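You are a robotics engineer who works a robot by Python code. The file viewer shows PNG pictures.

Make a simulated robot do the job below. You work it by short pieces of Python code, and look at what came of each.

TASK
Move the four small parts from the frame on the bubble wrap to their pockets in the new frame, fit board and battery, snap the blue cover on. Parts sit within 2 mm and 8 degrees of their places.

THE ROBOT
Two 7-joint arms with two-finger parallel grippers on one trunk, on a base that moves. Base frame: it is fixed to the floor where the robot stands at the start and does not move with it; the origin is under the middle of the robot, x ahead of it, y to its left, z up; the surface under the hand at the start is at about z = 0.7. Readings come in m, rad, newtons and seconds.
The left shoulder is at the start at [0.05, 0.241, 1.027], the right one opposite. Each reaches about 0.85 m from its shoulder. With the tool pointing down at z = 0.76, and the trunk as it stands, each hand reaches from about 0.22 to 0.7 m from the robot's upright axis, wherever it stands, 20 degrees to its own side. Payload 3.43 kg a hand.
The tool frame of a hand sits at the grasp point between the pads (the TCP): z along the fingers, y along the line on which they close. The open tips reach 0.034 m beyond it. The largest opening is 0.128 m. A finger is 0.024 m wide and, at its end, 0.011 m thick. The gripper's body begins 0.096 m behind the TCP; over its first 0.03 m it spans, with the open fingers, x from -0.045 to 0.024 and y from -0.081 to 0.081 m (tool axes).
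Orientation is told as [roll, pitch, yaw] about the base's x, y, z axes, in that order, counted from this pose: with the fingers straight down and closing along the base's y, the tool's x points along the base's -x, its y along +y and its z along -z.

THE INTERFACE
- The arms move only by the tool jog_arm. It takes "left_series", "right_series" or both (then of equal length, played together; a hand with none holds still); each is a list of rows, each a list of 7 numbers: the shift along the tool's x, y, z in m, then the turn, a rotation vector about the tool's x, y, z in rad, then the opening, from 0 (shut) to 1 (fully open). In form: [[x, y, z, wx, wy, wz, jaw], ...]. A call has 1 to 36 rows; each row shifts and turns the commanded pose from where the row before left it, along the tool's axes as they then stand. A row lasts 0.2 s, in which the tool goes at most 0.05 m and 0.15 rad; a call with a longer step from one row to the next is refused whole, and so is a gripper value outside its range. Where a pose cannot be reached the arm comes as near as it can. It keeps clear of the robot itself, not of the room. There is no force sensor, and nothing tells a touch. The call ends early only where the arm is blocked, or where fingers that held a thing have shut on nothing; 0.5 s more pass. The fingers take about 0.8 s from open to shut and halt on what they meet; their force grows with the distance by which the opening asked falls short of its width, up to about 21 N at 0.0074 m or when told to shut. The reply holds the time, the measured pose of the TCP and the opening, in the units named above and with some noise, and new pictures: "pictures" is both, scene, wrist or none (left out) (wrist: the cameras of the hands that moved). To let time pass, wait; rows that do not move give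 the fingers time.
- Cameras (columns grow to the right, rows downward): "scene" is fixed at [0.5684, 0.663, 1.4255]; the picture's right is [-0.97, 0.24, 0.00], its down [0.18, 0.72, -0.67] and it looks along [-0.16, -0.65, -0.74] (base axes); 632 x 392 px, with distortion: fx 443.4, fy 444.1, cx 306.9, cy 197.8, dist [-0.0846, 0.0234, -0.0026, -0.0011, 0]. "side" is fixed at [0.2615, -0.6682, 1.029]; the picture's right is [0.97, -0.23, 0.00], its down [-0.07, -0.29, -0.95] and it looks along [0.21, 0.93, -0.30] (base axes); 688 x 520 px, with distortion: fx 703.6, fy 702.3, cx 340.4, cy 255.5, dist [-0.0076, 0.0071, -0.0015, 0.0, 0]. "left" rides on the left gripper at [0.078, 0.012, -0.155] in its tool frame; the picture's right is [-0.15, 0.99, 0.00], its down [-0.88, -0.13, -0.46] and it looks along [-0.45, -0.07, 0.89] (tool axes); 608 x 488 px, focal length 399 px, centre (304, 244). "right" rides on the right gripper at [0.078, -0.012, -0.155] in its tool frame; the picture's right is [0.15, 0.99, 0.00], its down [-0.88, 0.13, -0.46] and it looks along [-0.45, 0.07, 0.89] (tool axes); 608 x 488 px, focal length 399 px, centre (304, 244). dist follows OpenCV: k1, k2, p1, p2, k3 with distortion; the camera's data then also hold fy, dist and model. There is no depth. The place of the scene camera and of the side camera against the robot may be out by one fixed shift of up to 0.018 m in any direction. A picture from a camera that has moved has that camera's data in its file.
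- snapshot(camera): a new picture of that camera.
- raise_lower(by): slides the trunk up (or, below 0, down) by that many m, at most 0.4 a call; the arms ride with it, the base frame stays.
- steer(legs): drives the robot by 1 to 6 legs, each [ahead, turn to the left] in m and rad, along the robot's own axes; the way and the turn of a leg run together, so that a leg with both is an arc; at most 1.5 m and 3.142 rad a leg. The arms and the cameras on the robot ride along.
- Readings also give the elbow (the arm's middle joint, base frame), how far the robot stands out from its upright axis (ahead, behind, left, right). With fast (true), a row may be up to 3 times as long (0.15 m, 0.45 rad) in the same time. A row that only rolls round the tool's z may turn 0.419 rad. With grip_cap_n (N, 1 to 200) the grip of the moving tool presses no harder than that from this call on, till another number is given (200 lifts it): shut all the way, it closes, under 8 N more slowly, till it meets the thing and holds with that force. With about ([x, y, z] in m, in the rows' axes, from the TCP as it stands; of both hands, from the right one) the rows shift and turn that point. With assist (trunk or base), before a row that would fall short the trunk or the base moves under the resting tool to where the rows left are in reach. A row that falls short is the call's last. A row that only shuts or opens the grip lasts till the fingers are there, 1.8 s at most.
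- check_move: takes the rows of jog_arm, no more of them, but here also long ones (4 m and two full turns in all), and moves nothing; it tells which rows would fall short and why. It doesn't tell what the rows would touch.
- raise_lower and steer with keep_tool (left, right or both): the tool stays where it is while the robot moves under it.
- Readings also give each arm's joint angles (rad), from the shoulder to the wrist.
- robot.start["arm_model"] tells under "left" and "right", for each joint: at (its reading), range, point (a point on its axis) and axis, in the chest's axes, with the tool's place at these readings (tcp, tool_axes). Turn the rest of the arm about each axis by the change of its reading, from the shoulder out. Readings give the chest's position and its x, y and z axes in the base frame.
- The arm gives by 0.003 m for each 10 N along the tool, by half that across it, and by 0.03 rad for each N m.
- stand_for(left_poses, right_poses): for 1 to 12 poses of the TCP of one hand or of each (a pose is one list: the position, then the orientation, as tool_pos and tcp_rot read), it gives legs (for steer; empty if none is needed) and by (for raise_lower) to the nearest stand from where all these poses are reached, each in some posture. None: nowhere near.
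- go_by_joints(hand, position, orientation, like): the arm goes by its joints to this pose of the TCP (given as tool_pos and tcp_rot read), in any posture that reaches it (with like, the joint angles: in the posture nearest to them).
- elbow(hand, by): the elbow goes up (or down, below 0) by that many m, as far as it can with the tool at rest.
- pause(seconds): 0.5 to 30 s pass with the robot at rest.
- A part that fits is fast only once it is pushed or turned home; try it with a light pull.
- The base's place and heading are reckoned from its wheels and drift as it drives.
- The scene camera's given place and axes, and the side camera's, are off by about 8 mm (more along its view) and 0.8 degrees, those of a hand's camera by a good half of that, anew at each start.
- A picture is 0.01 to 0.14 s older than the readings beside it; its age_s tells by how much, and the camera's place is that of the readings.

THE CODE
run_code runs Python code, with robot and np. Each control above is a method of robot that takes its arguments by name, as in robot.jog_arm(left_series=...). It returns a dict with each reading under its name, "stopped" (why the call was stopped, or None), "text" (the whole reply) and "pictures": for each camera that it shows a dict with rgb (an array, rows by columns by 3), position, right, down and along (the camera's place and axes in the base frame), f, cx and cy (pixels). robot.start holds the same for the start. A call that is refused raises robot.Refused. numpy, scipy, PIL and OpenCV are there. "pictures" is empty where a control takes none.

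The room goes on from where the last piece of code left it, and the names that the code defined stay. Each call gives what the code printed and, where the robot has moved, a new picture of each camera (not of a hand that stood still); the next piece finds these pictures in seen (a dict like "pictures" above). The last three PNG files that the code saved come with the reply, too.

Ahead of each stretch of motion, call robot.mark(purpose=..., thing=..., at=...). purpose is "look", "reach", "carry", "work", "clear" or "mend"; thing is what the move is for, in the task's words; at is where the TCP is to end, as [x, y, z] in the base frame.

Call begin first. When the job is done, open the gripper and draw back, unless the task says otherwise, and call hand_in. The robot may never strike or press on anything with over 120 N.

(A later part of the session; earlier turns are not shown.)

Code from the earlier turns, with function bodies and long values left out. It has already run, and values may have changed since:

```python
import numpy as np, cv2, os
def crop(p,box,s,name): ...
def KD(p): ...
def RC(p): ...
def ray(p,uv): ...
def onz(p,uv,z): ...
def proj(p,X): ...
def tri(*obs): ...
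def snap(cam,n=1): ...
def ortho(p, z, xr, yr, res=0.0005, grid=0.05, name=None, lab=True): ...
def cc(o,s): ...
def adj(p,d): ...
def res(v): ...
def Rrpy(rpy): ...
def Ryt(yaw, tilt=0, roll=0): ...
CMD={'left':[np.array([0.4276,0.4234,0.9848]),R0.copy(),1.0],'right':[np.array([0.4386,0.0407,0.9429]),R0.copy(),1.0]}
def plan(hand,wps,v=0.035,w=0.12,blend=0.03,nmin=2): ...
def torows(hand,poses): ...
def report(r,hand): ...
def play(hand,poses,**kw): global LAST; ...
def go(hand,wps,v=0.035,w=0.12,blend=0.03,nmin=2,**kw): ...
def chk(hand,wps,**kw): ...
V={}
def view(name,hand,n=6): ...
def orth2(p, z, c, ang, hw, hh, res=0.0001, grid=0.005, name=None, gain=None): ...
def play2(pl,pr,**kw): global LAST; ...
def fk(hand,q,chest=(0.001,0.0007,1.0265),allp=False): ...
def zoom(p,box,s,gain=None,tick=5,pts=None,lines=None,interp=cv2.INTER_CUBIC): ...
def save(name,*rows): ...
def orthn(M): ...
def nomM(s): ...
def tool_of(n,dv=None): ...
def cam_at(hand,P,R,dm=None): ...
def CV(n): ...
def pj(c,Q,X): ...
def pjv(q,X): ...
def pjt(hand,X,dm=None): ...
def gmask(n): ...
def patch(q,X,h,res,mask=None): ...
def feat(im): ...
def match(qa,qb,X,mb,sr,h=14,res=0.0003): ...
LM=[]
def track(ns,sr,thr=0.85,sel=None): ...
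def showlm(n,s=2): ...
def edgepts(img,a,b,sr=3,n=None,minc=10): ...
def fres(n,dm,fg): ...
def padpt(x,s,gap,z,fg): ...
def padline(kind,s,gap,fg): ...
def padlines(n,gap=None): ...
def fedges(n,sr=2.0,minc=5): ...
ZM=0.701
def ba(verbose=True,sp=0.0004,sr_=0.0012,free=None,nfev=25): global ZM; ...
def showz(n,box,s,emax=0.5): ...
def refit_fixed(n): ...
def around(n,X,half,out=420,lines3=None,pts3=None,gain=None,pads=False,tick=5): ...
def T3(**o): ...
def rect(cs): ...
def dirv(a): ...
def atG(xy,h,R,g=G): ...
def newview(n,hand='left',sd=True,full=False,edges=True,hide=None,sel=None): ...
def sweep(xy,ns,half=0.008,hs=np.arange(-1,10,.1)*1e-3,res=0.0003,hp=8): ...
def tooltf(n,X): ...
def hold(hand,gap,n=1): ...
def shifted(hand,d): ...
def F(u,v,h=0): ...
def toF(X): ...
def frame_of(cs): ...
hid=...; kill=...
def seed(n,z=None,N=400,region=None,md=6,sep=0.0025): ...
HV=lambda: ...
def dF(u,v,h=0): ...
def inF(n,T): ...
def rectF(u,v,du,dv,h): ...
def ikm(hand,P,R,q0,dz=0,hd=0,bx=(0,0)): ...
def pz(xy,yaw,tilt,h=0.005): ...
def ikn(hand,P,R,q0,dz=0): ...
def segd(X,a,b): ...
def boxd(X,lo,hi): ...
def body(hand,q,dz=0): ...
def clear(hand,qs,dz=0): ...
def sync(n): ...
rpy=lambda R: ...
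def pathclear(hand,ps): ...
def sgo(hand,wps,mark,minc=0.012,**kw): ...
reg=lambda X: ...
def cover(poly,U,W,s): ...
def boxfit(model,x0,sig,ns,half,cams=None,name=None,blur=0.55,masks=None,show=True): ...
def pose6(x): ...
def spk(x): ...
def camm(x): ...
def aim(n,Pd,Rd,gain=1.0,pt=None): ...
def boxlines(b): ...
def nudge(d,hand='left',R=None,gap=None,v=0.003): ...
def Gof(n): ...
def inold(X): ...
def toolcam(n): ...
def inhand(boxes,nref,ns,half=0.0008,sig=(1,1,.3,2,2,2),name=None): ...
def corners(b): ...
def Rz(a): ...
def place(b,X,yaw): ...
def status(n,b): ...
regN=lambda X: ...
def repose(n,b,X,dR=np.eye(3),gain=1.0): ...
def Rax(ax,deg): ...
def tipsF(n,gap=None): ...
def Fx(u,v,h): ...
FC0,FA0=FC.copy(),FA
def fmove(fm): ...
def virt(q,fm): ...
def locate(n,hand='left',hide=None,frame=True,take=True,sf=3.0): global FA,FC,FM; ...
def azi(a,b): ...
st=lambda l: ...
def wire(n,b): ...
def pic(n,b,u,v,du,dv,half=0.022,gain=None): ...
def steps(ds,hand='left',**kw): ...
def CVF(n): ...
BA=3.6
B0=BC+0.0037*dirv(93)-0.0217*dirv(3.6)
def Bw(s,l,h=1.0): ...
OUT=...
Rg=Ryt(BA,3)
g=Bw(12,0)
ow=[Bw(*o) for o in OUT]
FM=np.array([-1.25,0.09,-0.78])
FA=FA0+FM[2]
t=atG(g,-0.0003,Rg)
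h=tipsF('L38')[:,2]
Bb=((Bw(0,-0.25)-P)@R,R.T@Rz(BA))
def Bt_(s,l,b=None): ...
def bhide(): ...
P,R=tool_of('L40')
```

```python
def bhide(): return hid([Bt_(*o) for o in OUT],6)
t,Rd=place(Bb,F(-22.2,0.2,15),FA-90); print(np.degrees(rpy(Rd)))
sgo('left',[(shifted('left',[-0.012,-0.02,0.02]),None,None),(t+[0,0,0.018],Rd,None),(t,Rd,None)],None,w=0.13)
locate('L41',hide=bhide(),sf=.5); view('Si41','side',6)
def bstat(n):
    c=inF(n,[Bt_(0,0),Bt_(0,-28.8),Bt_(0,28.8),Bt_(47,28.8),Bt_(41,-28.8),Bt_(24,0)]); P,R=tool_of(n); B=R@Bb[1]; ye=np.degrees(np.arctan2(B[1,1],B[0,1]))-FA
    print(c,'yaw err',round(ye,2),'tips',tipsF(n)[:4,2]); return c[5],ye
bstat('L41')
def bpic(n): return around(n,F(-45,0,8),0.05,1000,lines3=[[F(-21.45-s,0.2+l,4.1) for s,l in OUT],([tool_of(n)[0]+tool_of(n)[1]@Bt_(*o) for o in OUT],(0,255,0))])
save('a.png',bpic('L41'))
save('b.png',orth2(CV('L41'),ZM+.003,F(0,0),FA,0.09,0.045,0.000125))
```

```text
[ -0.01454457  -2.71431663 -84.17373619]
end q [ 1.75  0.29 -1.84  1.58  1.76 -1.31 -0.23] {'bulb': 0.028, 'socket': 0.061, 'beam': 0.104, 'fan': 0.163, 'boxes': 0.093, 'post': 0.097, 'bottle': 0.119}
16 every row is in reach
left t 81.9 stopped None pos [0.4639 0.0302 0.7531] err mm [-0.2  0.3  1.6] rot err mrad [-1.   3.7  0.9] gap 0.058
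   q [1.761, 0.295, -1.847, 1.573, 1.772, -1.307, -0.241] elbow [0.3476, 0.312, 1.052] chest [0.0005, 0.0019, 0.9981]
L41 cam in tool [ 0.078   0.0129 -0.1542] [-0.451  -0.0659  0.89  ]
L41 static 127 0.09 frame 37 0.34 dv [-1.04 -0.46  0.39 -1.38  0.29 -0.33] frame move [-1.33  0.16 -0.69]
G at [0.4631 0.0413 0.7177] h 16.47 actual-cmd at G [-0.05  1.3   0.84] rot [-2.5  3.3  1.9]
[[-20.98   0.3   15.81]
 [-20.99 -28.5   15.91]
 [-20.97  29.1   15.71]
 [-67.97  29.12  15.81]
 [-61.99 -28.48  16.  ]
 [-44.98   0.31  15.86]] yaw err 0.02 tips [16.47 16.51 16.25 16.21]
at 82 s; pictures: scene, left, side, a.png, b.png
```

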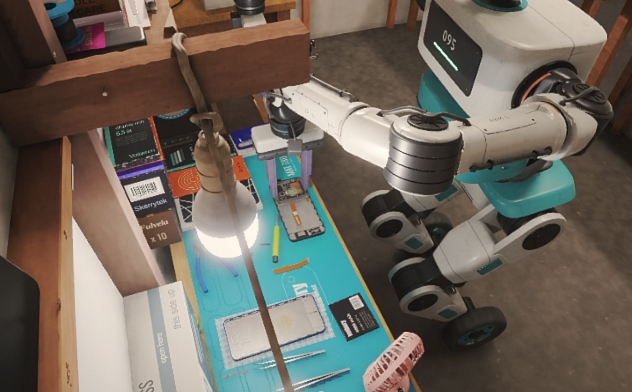

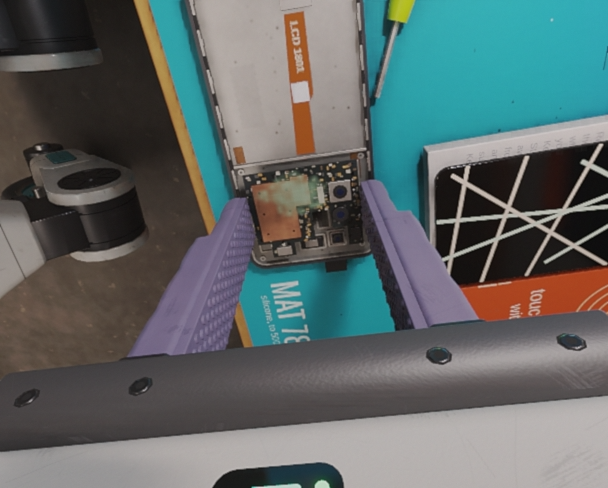

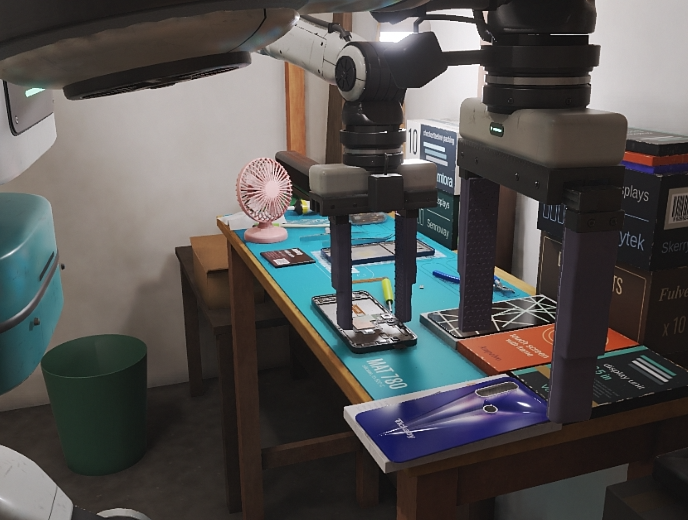

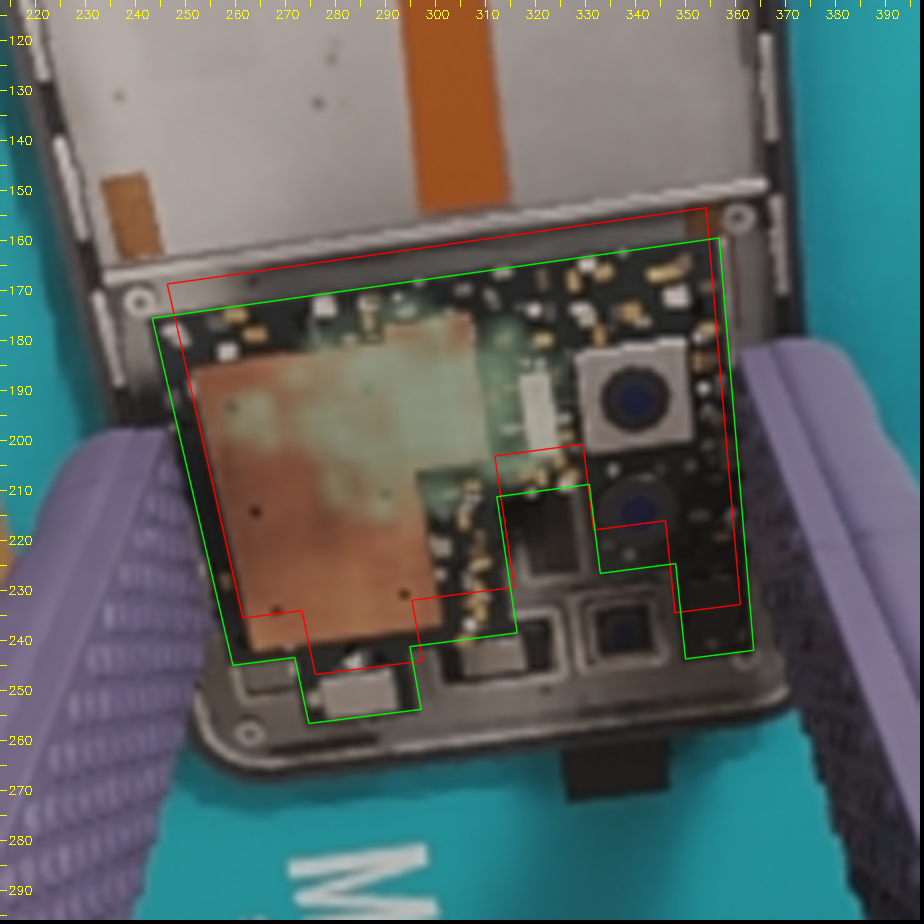

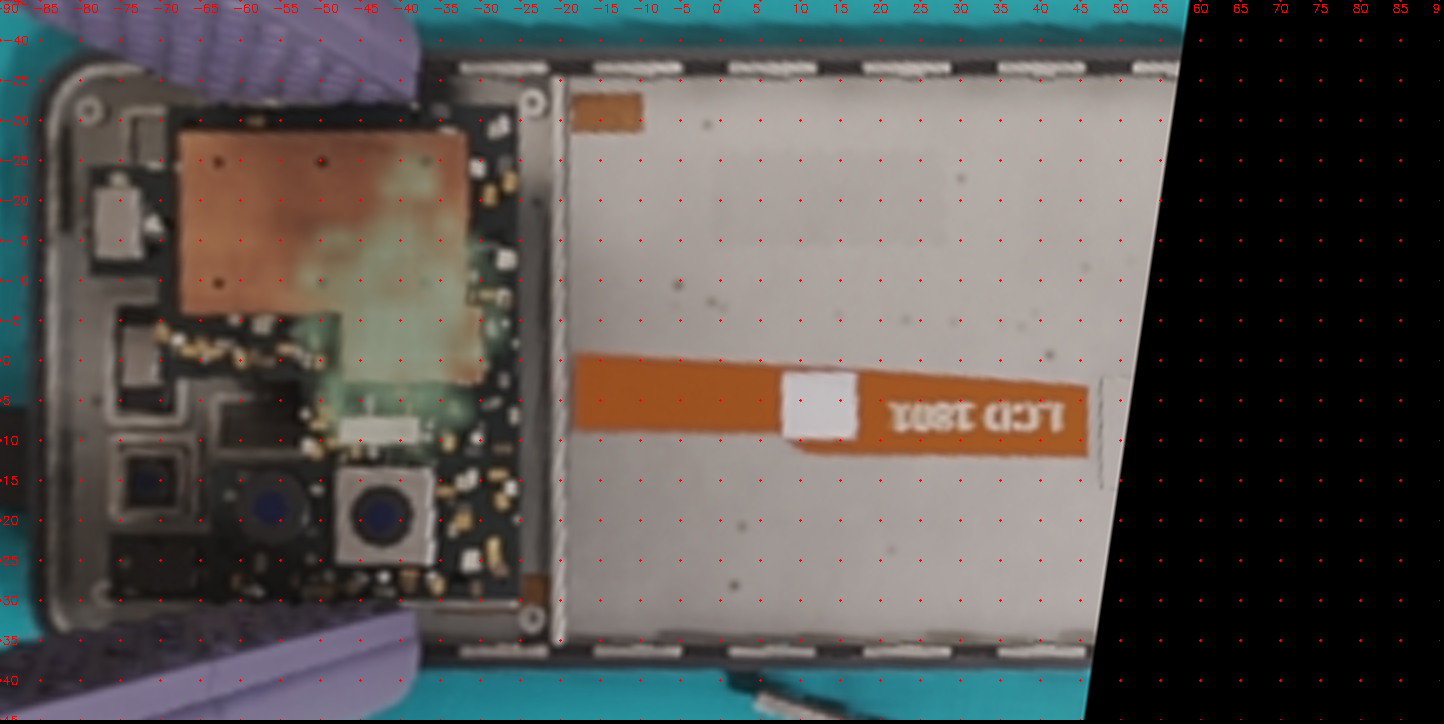

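```python
steps([dF(-0.1,-0.1,-2),dF(-0.2,-0.15,-4.2),dF(-0.2,-0.15,-6),dF(-0.2,-0.15,-7.3)])
locate('L42',hide=bhide(),sf=.1); c,ye=bstat('L42'); ims=[bpic('L42')]
if abs(c[:2]-[-45.45,0.2]).max()<0.45 and abs(ye)<0.5:
    robot.mark(purpose='clear',thing='board',at=CMD['left'][0].tolist())
    play('left',hold('left',0.066))
    locate('L43',hide=hid([Bt_(*o) for o in OUT],12),sf=.5); ims=[around('L43',F(-45,0,8),0.05,1000,lines3=[[F(-21.45-s,0.2+l,4.1) for s,l in OUT]])]; view('Si43','side',8)
save('a.png',ims)
```

```text
left t 83.0 stopped None pos [0.4639 0.0291 0.7458] err mm [-0.1 -0.5  1.6] rot err mrad [-1.   3.7  0.9] gap 0.0579
   q [1.747, 0.288, -1.852, 1.571, 1.759, -1.297, -0.232] elbow [0.3507, 0.3079, 1.0443] chest [0.0004, 0.0019, 0.9981]
L42 cam in tool [ 0.0778  0.0108 -0.1532] [-0.4528 -0.0648  0.8893]
L42 static 126 0.07 frame 33 0.29 dv [ 0.53 -0.23  0.92  0.76  0.68  0.41] frame move [-1.28  0.17 -0.7 ]
G at [0.4628 0.0397 0.71  ] h 8.85 actual-cmd at G [-0.18 -0.02  0.51] rot [-2.2  2.   2.3]
[[-22.49  -0.17   8.19]
 [-22.52 -28.97   8.25]
 [-22.47  28.63   8.13]
 [-69.47  28.67   8.22]
 [-63.52 -28.93   8.34]
 [-46.49  -0.15   8.24]] yaw err 0.05 tips [8.81 8.84 8.67 8.64]
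at 83 s; pictures: scene, left, side, a.png
```

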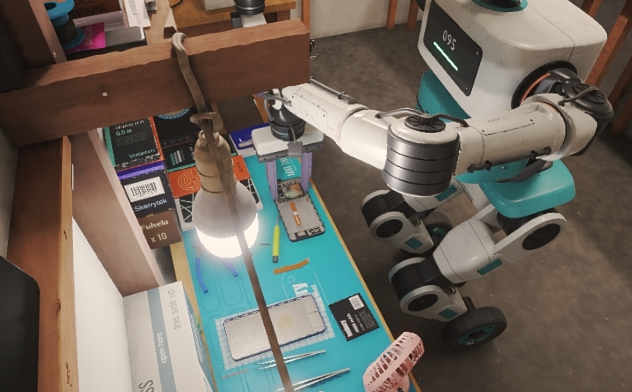

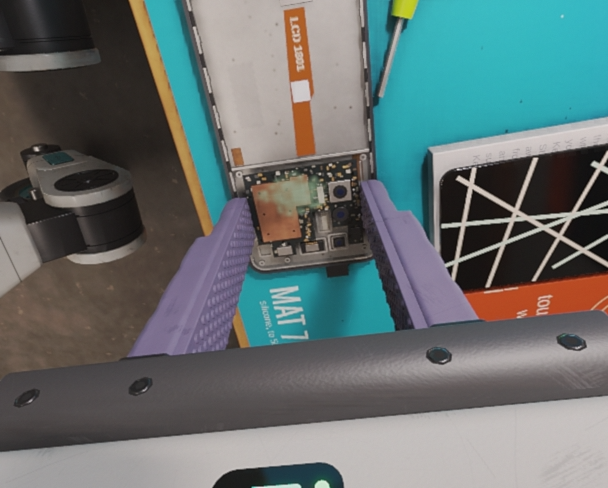

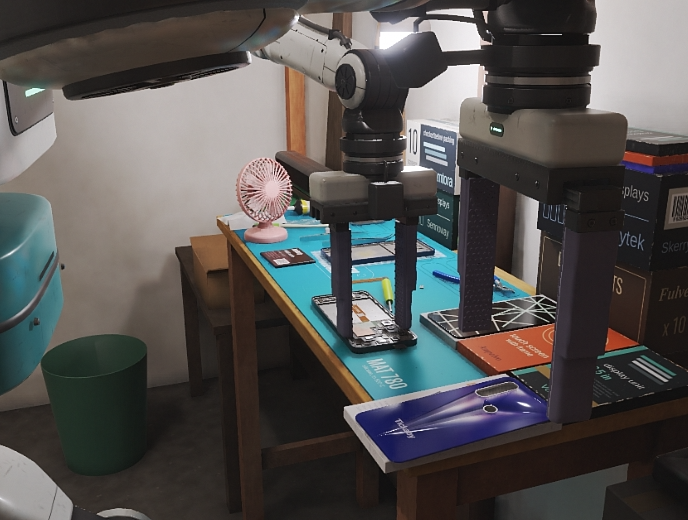

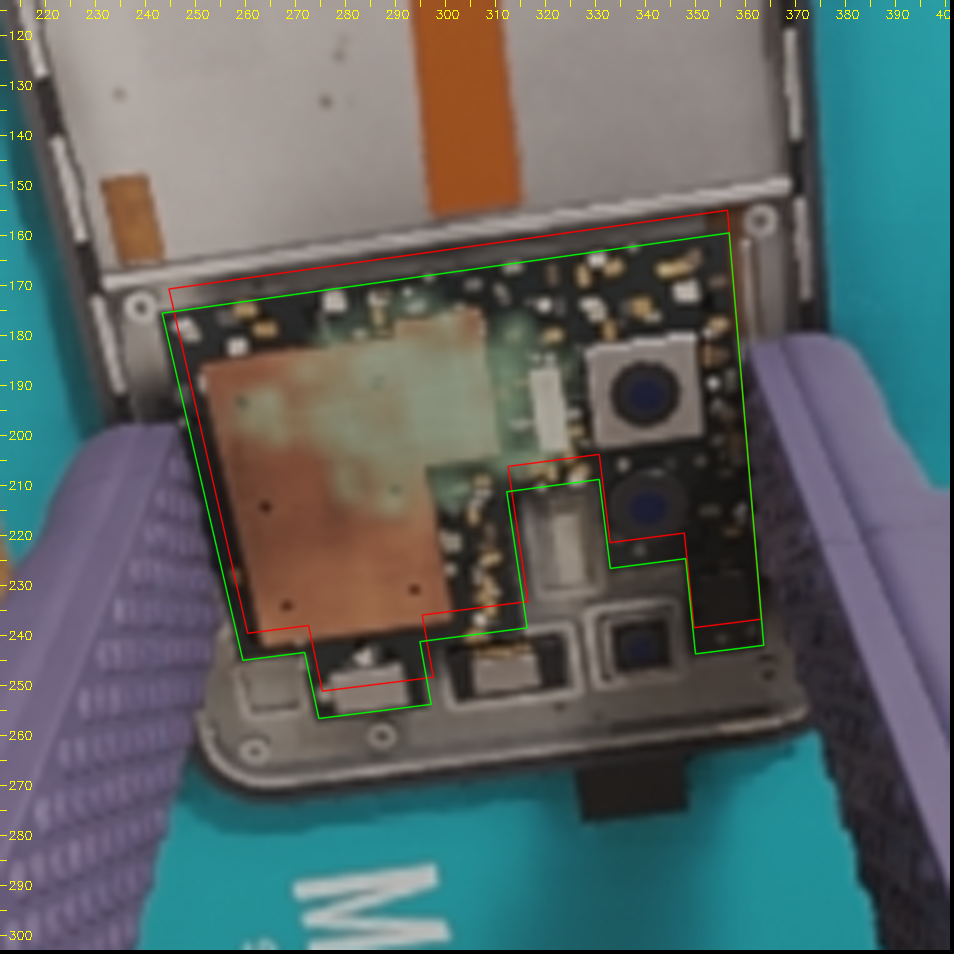

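```python
steps([dF(1.0,0.35,0.15)]*2)
locate('L42b',hide=bhide(),sf=.1); c,ye=bstat('L42b'); ims=[bpic('L42b')]
if abs(c[:2]-[-45.5,0.2]).max()<0.5 and abs(ye)<0.5:
    robot.mark(purpose='clear',thing='board',at=CMD['left'][0].tolist())
    play('left',hold('left',0.066))
    locate('L43',hide=hid([Bt_(*o) for o in OUT],12),sf=.5); ims=[around('L43',F(-45,0,8),0.05,1000,lines3=[[F(-21.45-s,0.2+l,4.1) for s,l in OUT]])]; view('Si43','side',8)
    save('b.png',[around('Si43',F(-45,0,5),0.05,680,lines3=[[F(-21.45-s,0.2+l,4.1) for s,l in OUT]]),around('Si43',F(-45,0,5),0.05,680)])
save('a.png',ims)
```

```text
left t 83.7 stopped None pos [0.464  0.0299 0.7458] err mm [-0.3 -0.8  1.4] rot err mrad [-2.8  1.5 -1. ] gap 0.0579
   q [1.747, 0.293, -1.852, 1.574, 1.758, -1.295, -0.236] elbow [0.3478, 0.3096, 1.0452] chest [0.0004, 0.0017, 0.9981]
L42b cam in tool [ 0.0772  0.0116 -0.1538] [-0.4512 -0.0661  0.89  ]
L42b static 126 0.09 frame 30 0.32 dv [ 0.12  0.14  0.34  0.53 -0.06  0.97] frame move [-1.13  0.55 -0.68]
G at [0.4631 0.0407 0.71  ] h 8.78 actual-cmd at G [-0.08 -0.13  0.29] rot [-2.6  1.1  1.8]
[[-21.96   0.08   8.11]
 [-21.96 -28.72   8.15]
 [-21.96  28.88   8.07]
 [-68.96  28.88   8.19]
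 [-62.96 -28.72   8.26]
 [-45.96   0.08   8.17]] yaw err -0.0 tips [8.71 8.73 8.62 8.6 ]
left t 84.5 stopped None pos [0.4636 0.0318 0.7457] err mm [-0.7  1.1  1.3] rot err mrad [-2.7  0.5 -0.9] gap 0.0655
   q [1.747, 0.297, -1.852, 1.578, 1.756, -1.293, -0.236] elbow [0.347, 0.315, 1.0445] chest [0.0003, 0.0019, 0.9981]
L43 cam in tool [ 0.0759  0.0114 -0.1533] [-0.4508 -0.0671  0.8901]
L43 static 120 0.07 frame 30 0.38 dv [ 0.65  0.71  1.08 -0.33 -0.84  0.12] frame move [-0.72  1.16 -0.55]
G at [0.463  0.0418 0.7102] h 8.98 actual-cmd at G [-0.17  0.99  0.5 ] rot [-3.1  0.7  1.1]
at 85 s; pictures: scene, left, side, b.png, a.png
```

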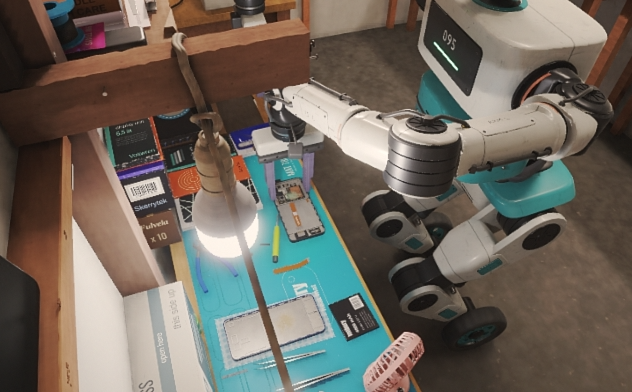

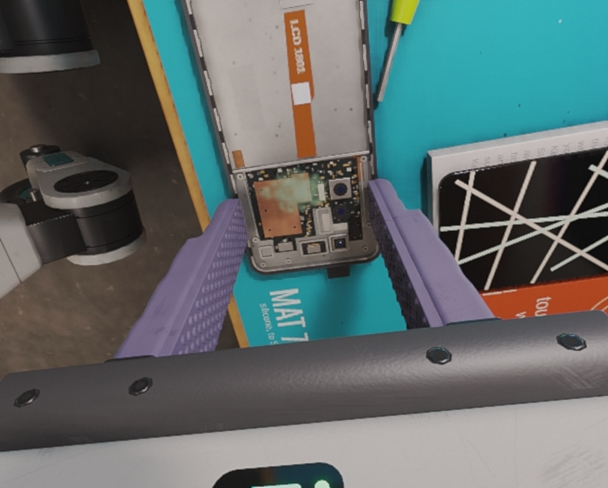

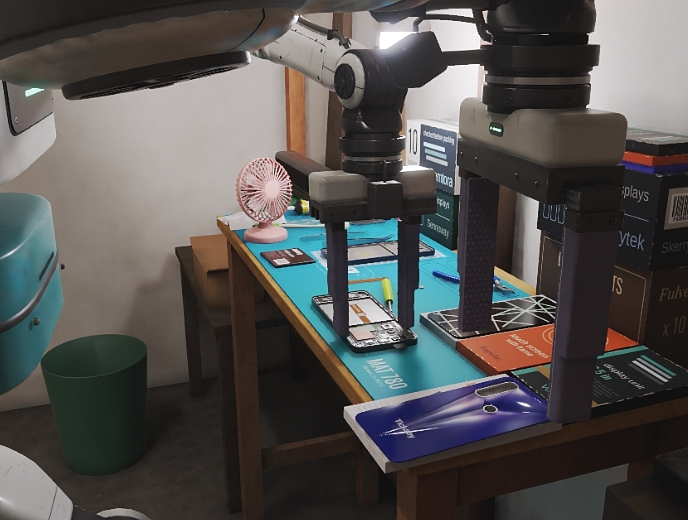

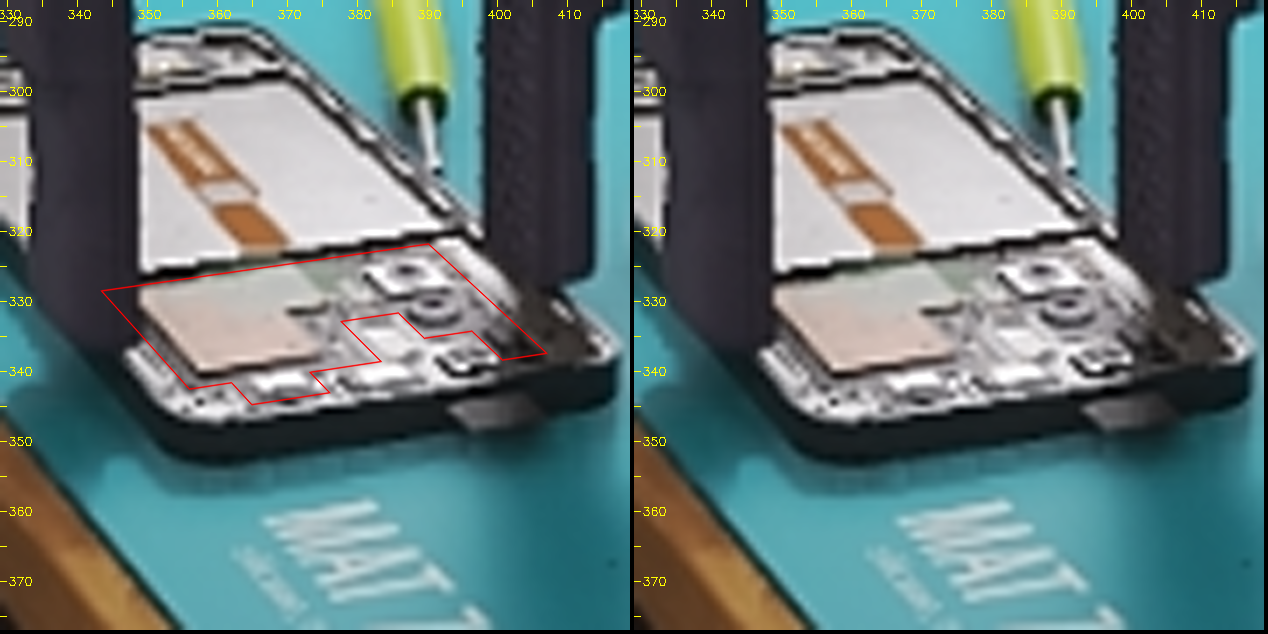

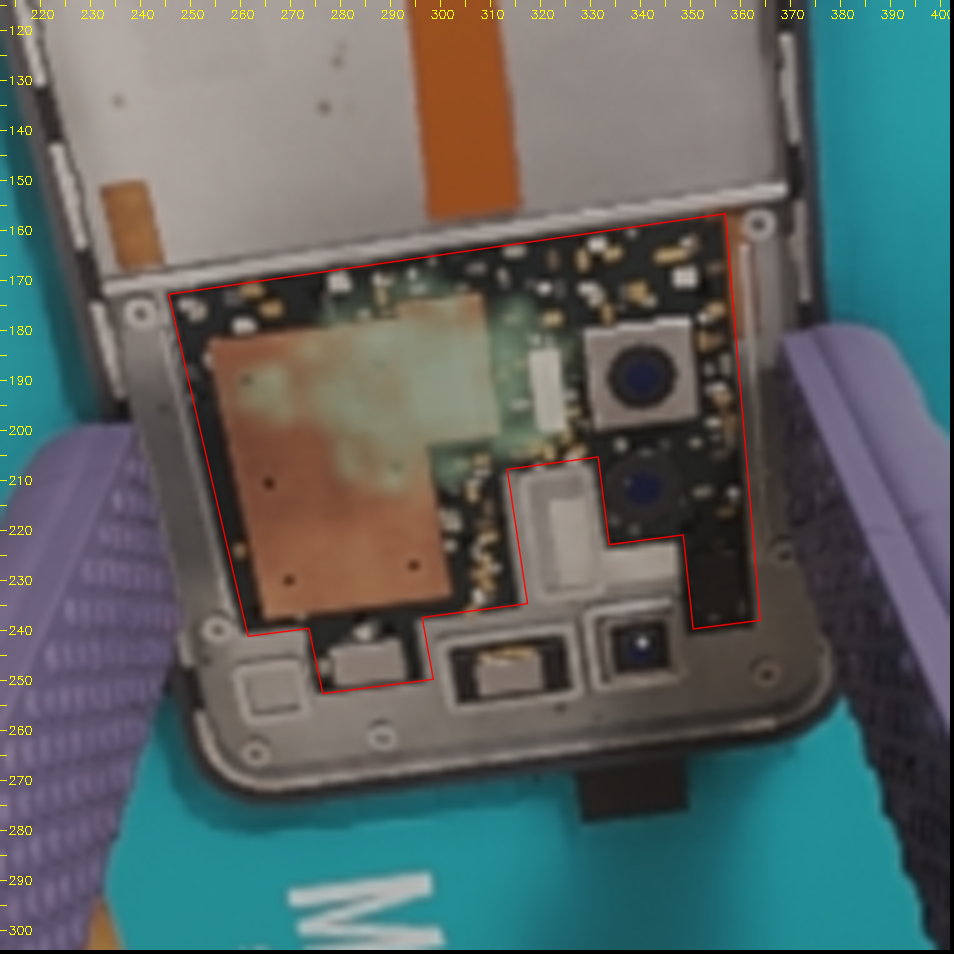

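```python
for l in LM:
    if l.get('grp')=='new':
        d=l['X']-FC0; u_,v_=d@dirv(FA0+90)*1e3,d@dirv(FA0)*1e3
        if -76<u_<-17 and abs(v_)<32: l['dead']=True
TC=np.array([0.4155,0.339,0]); TA=10.2
save('a.png',[orth2(CV(n),ZM+.0045,TC,TA,0.045,0.04,0.00013) for n in('L0','L12')],[orth2(CV(n),ZM+.0045,TC,TA,0.045,0.04,0.00013) for n in('L2','L4')])
save('b.png',[orth2(CVF(n),ZM+.005,F(20,0),FA,0.047,0.04,0.00013) for n in('R1','L33')],[orth2(CVF(n),ZM+.005,F(20,0),FA,0.047,0.04,0.00013) for n in('L11','L12')])
save('c.png',[around('Si0',TC+[0,0,.704],0.06,680),around('L29',TC+[0.02,0,.704],0.05,680)])
```

```text
at 85 s; pictures: a.png, b.png, c.png
```

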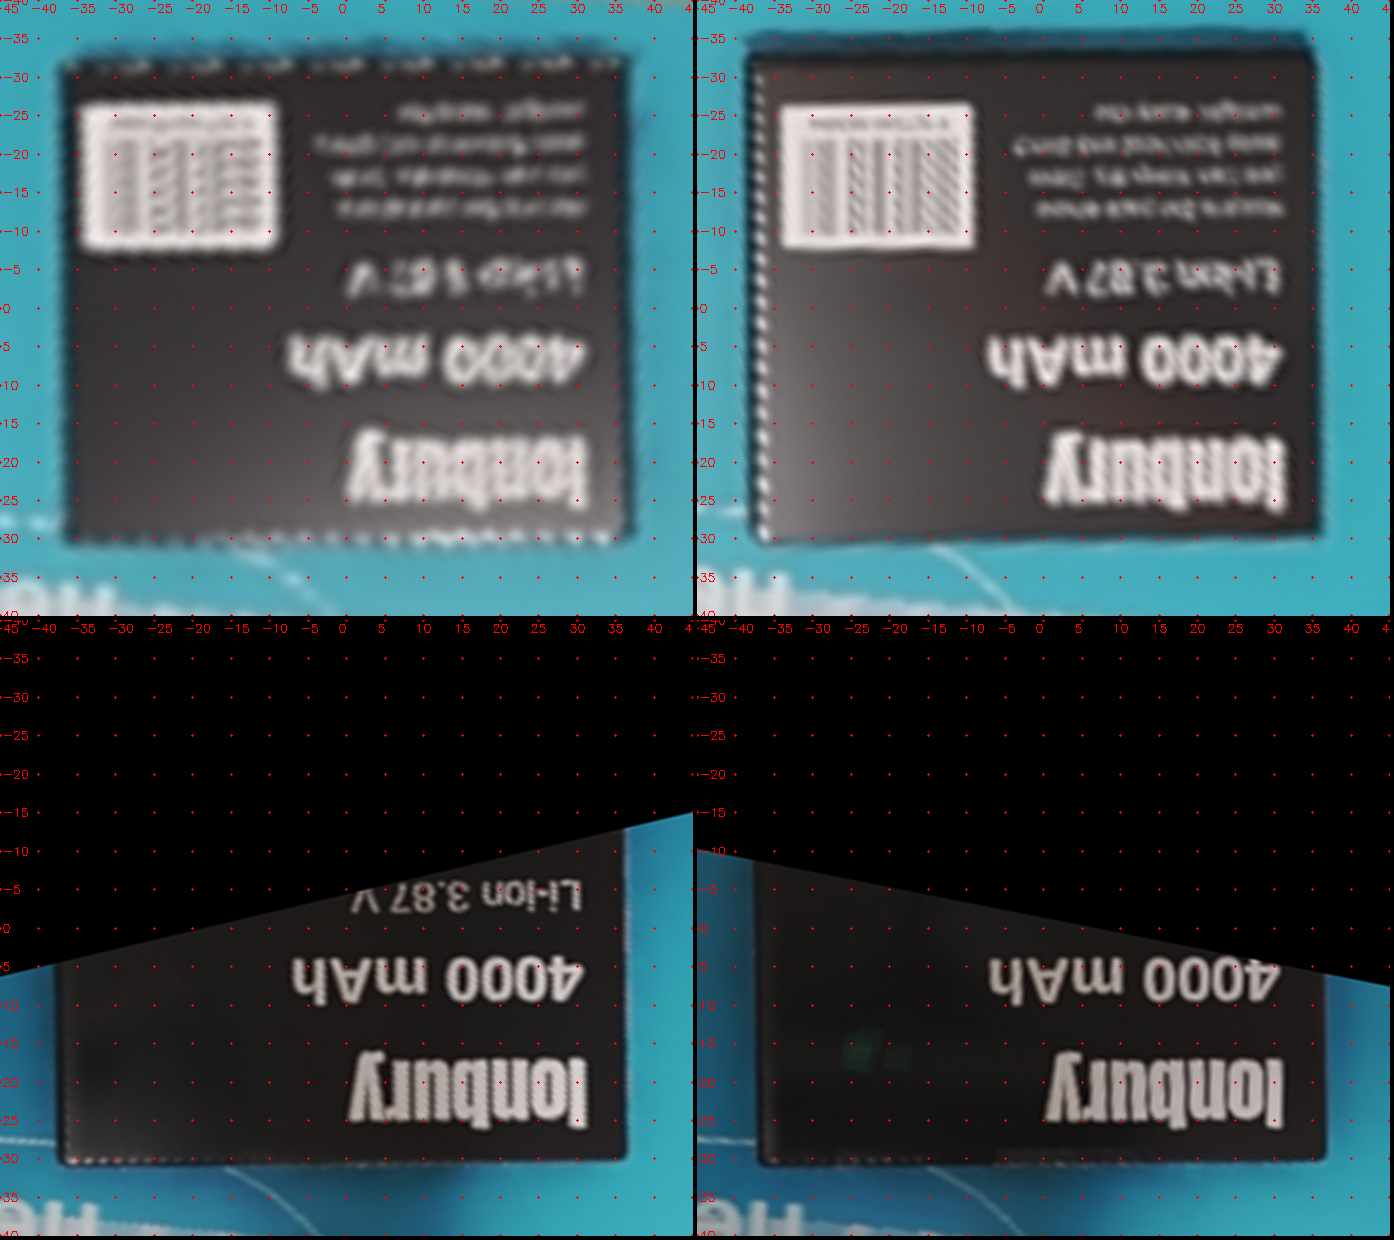

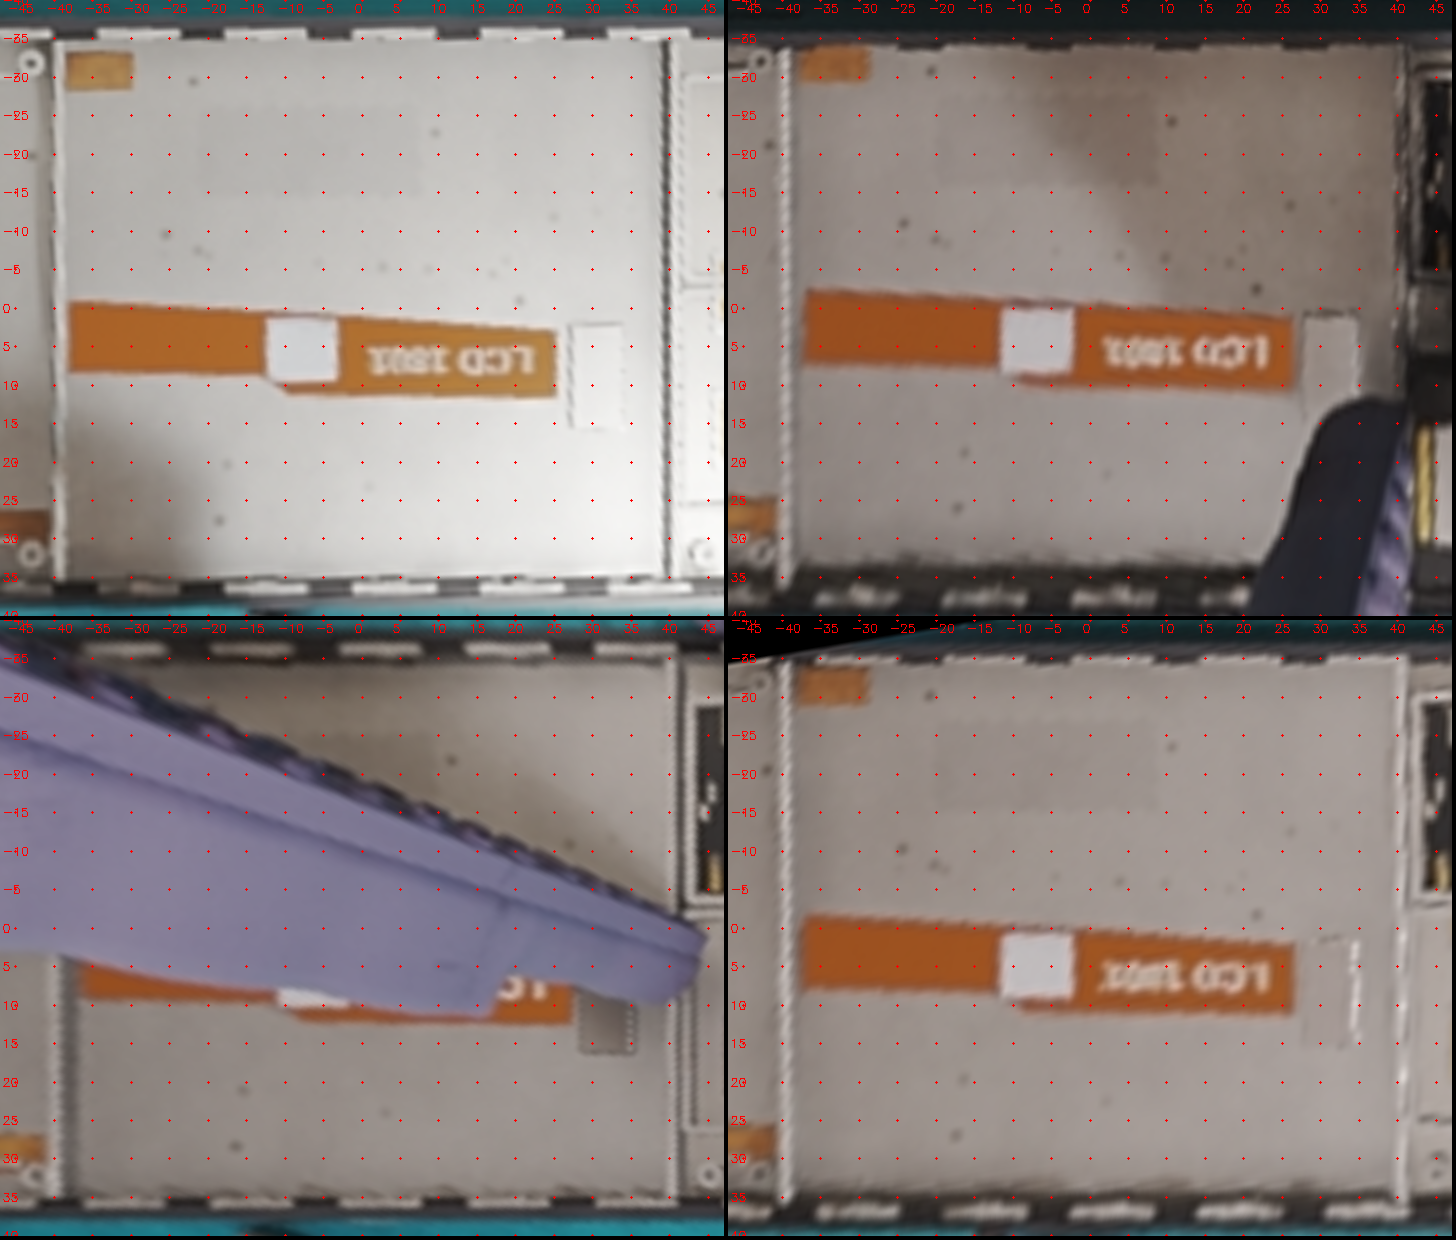

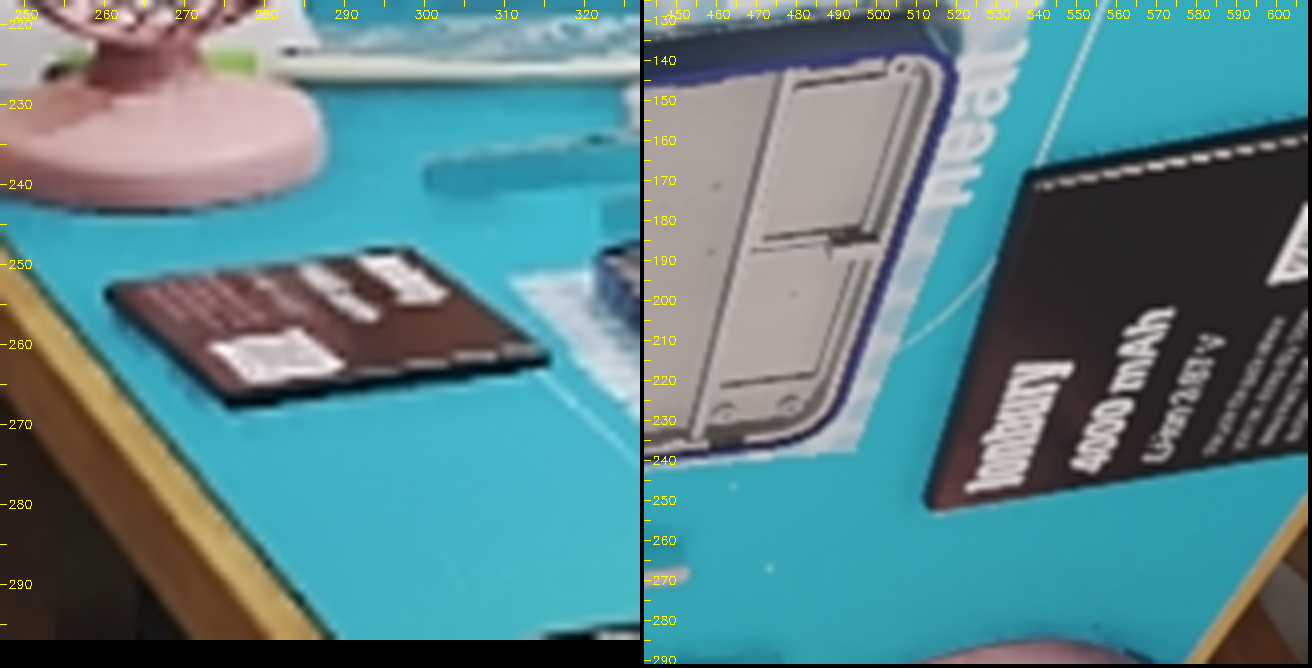

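```python
def batt(x):
    c,R=pose6(x); return [(c+R@[0,0,-x[8]*5e-4],R,np.array(x[6:9])*5e-4)]
TA=10.65; TCc=TC-0.001*dirv(10.2)-0.0003*dirv(100.2)
xT=np.array([TCc[0]*1e3,TCc[1]*1e3,4.4,TA,0,0,63,73.2,4.4])
G0=np.array([0,0,0.0343]); Rg=Ryt(TA-90,0)
robot.mark(purpose='reach',thing='battery',at=atG(TCc,.0034,Rg,G0).tolist())
sgo('left',[(shifted('left',[0,0,0.025]),None,None),(atG(TCc,.035,Rg,G0),Rg,0.073),(atG(TCc,.012,Rg,G0),Rg,0.073)],None,w=0.1)
locate('L44',frame=False); print(tipsF('L44')[:,2]); print((tooltf('L44',corners(batt(xT)[0])[:4])*1e3).round(1))
save('a.png',around('L44',TCc+[0,0,.705],0.06,1000,pads=True,lines3=boxlines(batt(xT)[0])))
```

```text
end q [ 1.88  1.18 -1.99  1.95  1.63 -1.41 -0.65] {'bulb': 0.077, 'socket': 0.103, 'beam': 0.123, 'fan': 0.049, 'boxes': 0.147, 'post': 0.176, 'bottle': 0.195}
13 every row is in reach
left t 87.6 stopped None pos [0.4145 0.3384 0.7505] err mm [-0.1 -0.1  3. ] rot err mrad [-3.8 -1.7 -7.1] gap 0.0727
   q [1.881, 1.185, -1.983, 1.941, 1.637, -1.412, -0.665] elbow [0.1805, 0.5254, 1.0287] chest [-0.0005, 0.0005, 0.998]
L44 cam in tool [ 0.0776  0.0113 -0.1527] [-0.4513 -0.0681  0.8897]
L44 static 77 0.13 frame 0 None dv [ 0.58 -0.16  0.59  0.21  0.06  1.59] frame move [-0.72  1.16 -0.55]
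G at [0.4124 0.3506 0.7144] h 13.21 actual-cmd at G [-0.04  0.5   1.11] rot [-4.5  0.1 -3.7]
[13.15 13.16 13.08 13.07 13.25 13.26 13.18 13.17]
[[-37.2 -31.4  43.3]
 [-36.9  31.6  43.2]
 [ 36.3  31.4  42.9]
 [ 36.  -31.6  42.9]]
at 88 s; pictures: scene, left, side, a.png
```

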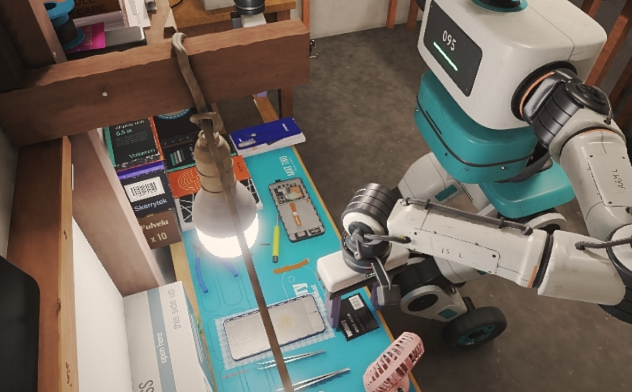

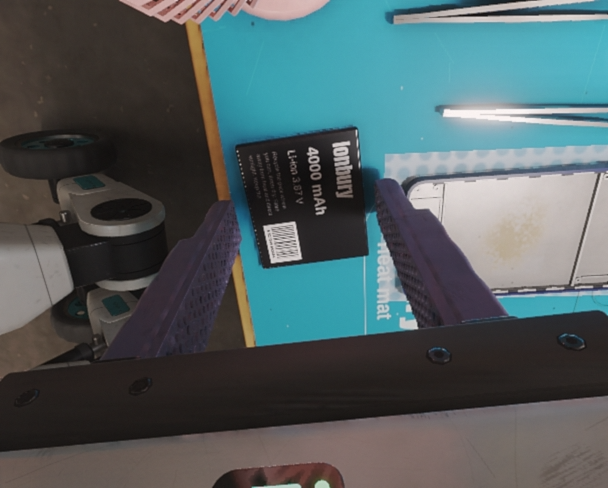

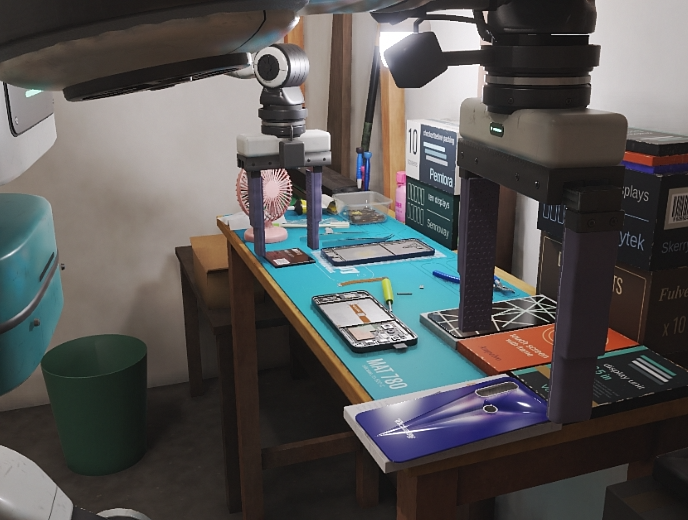

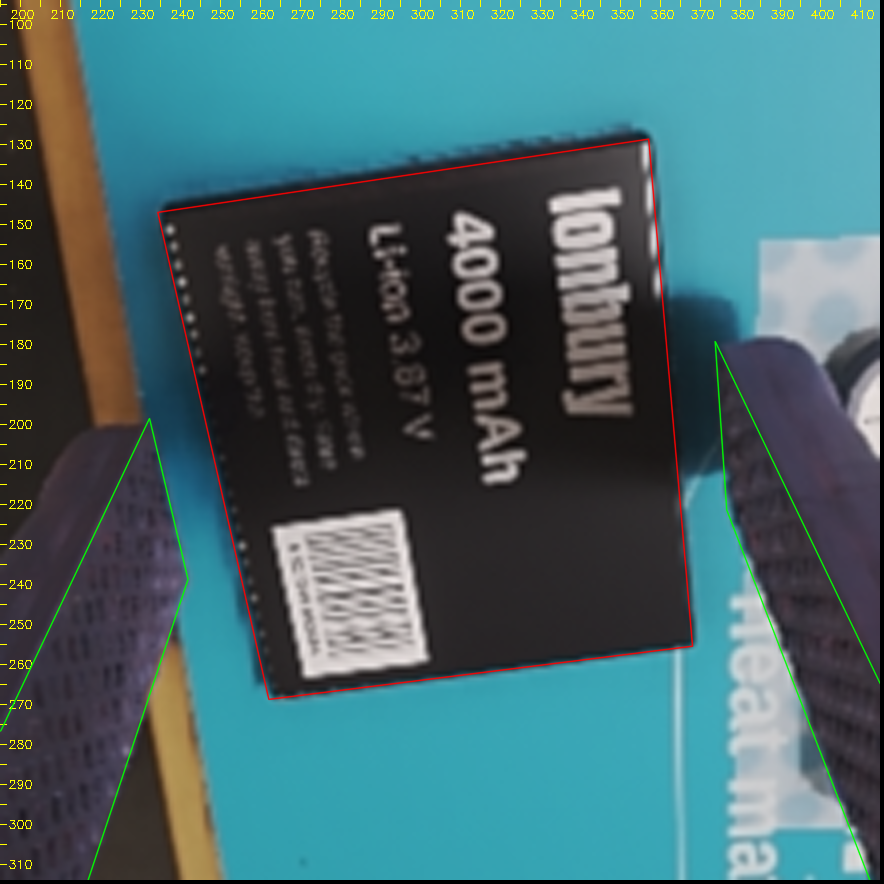

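```python
ps=plan('left',[(shifted('left',[0,0,-0.0098]),None,None)],v=0.004)
r=play('left',ps+[(ps[-1][0],ps[-1][1],0.0)],grip_cap_n=7)
kill(TCc,0.054)
locate('L45',frame=False); print(tipsF('L45')[:,2])
xT2=boxfit(batt,xT,[1,1,.02,1,.02,.02,.3,.3,.1],['L45'],0.002,masks={'L45':gmask('L45')})
P,R=tool_of('L45'); TB=[((c-P)@R,R.T@Q,h) for c,Q,h in batt(xT2)]
ims=[zoom(V['L45'],(220,115,385,285),4,lines=[pjt('left',corners(TB[0])[[0,1,2,3,0]])])]
if 0.061<r['left_finger_gap']<0.0645:
    t,Rd=place(TB[0],F(20.5,0.15,14),FA)
    robot.mark(purpose='carry',thing='battery to its bay in the new frame',at=(t-[0,0,0.006]).tolist())
    sgo('left',[(shifted('left',[0,0,0.032]),None,None),(t+[0,0,0.02],Rd,None),(t,Rd,None)],None,v=0.03)
    locate('L46',hide=hid(corners(TB[0]),4),sf=.3); view('Si46','side',6); status('L46',TB[0]); print(tipsF('L46')[:,2])
    ims.append(zoom(V['L46'],(220,115,385,285),4,lines=[pjt('left',corners(TB[0])[[0,1,2,3,0]])]))
    save('b.png',orth2(CV('L46'),ZM+.005,F(0,0),FA,0.09,0.045,0.000125))
save('a.png',ims)
```

```text
left t 90.1 stopped None pos [0.414  0.3376 0.7387] err mm [-0.6 -0.9  1. ] rot err mrad [-4.9 -0.9  0.9] gap 0.0635
   q [1.857, 1.183, -1.988, 1.939, 1.62, -1.389, -0.656] elbow [0.1812, 0.5201, 1.0244] chest [-0.0005, 0.0005, 0.998]
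L45 cam in tool [ 0.0779  0.012  -0.155 ] [-0.451  -0.0668  0.8901]
L45 static 9 0.25 frame 0 None dv [ 0.2   0.48 -0.17  0.02  0.2   0.32] frame move [-0.72  1.16 -0.55]
G at [0.4122 0.3509 0.7041] h 2.88 actual-cmd at G [-0.15  0.76  0.58] rot [-5.1 -0.8  1.9]
[2.79 2.79 2.77 2.77 2.91 2.91 2.9  2.9 ]
fit [414.39, 338.93, 4.41, 10.59, 0.01, -0.0, 63.41, 73.74, 4.34] 
 sd [0.02, 0.02, 0.02, 0.02, 0.02, 0.02, 0.04, 0.04, 0.09]
end q [ 1.78  0.46 -1.87  1.7   1.73 -1.34 -0.26] {'bulb': 0.076, 'socket': 0.102, 'beam': 0.128, 'fan': 0.049, 'boxes': 0.146, 'post': 0.173, 'bottle': 0.194}
12 every row is in reach
left t 93.0 stopped None pos [0.4564 0.0959 0.7513] err mm [-1.9  0.7  1.2] rot err mrad [0.8 2.7 1.5] gap 0.0635
   q [1.794, 0.457, -1.887, 1.703, 1.751, -1.33, -0.267] elbow [0.3305, 0.3641, 1.0535] chest [0.0001, 0.0005, 0.997]
L46 cam in tool [ 0.0771  0.0113 -0.1539] [-0.4527 -0.0667  0.8892]
L46 static 19 0.13 frame 5 0.25 dv [ 0.59 -0.39  0.31  0.36 -0.43 -0.5 ] frame move [-0.69  1.17 -0.61]
G at [0.4553 0.1072 0.7163] h 15.06 actual-cmd at G [-1.76  0.42  0.41] rot [-0.9  2.6  3.1]
centre [21.1  -1.52 14.42] yaw err 0.18 bottom h [12.36 12.18 12.14 12.31]
[15.06 15.09 14.86 14.83 15.19 15.23 15.   14.96]
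at 93 s; pictures: scene, left, side, b.png, a.png
```

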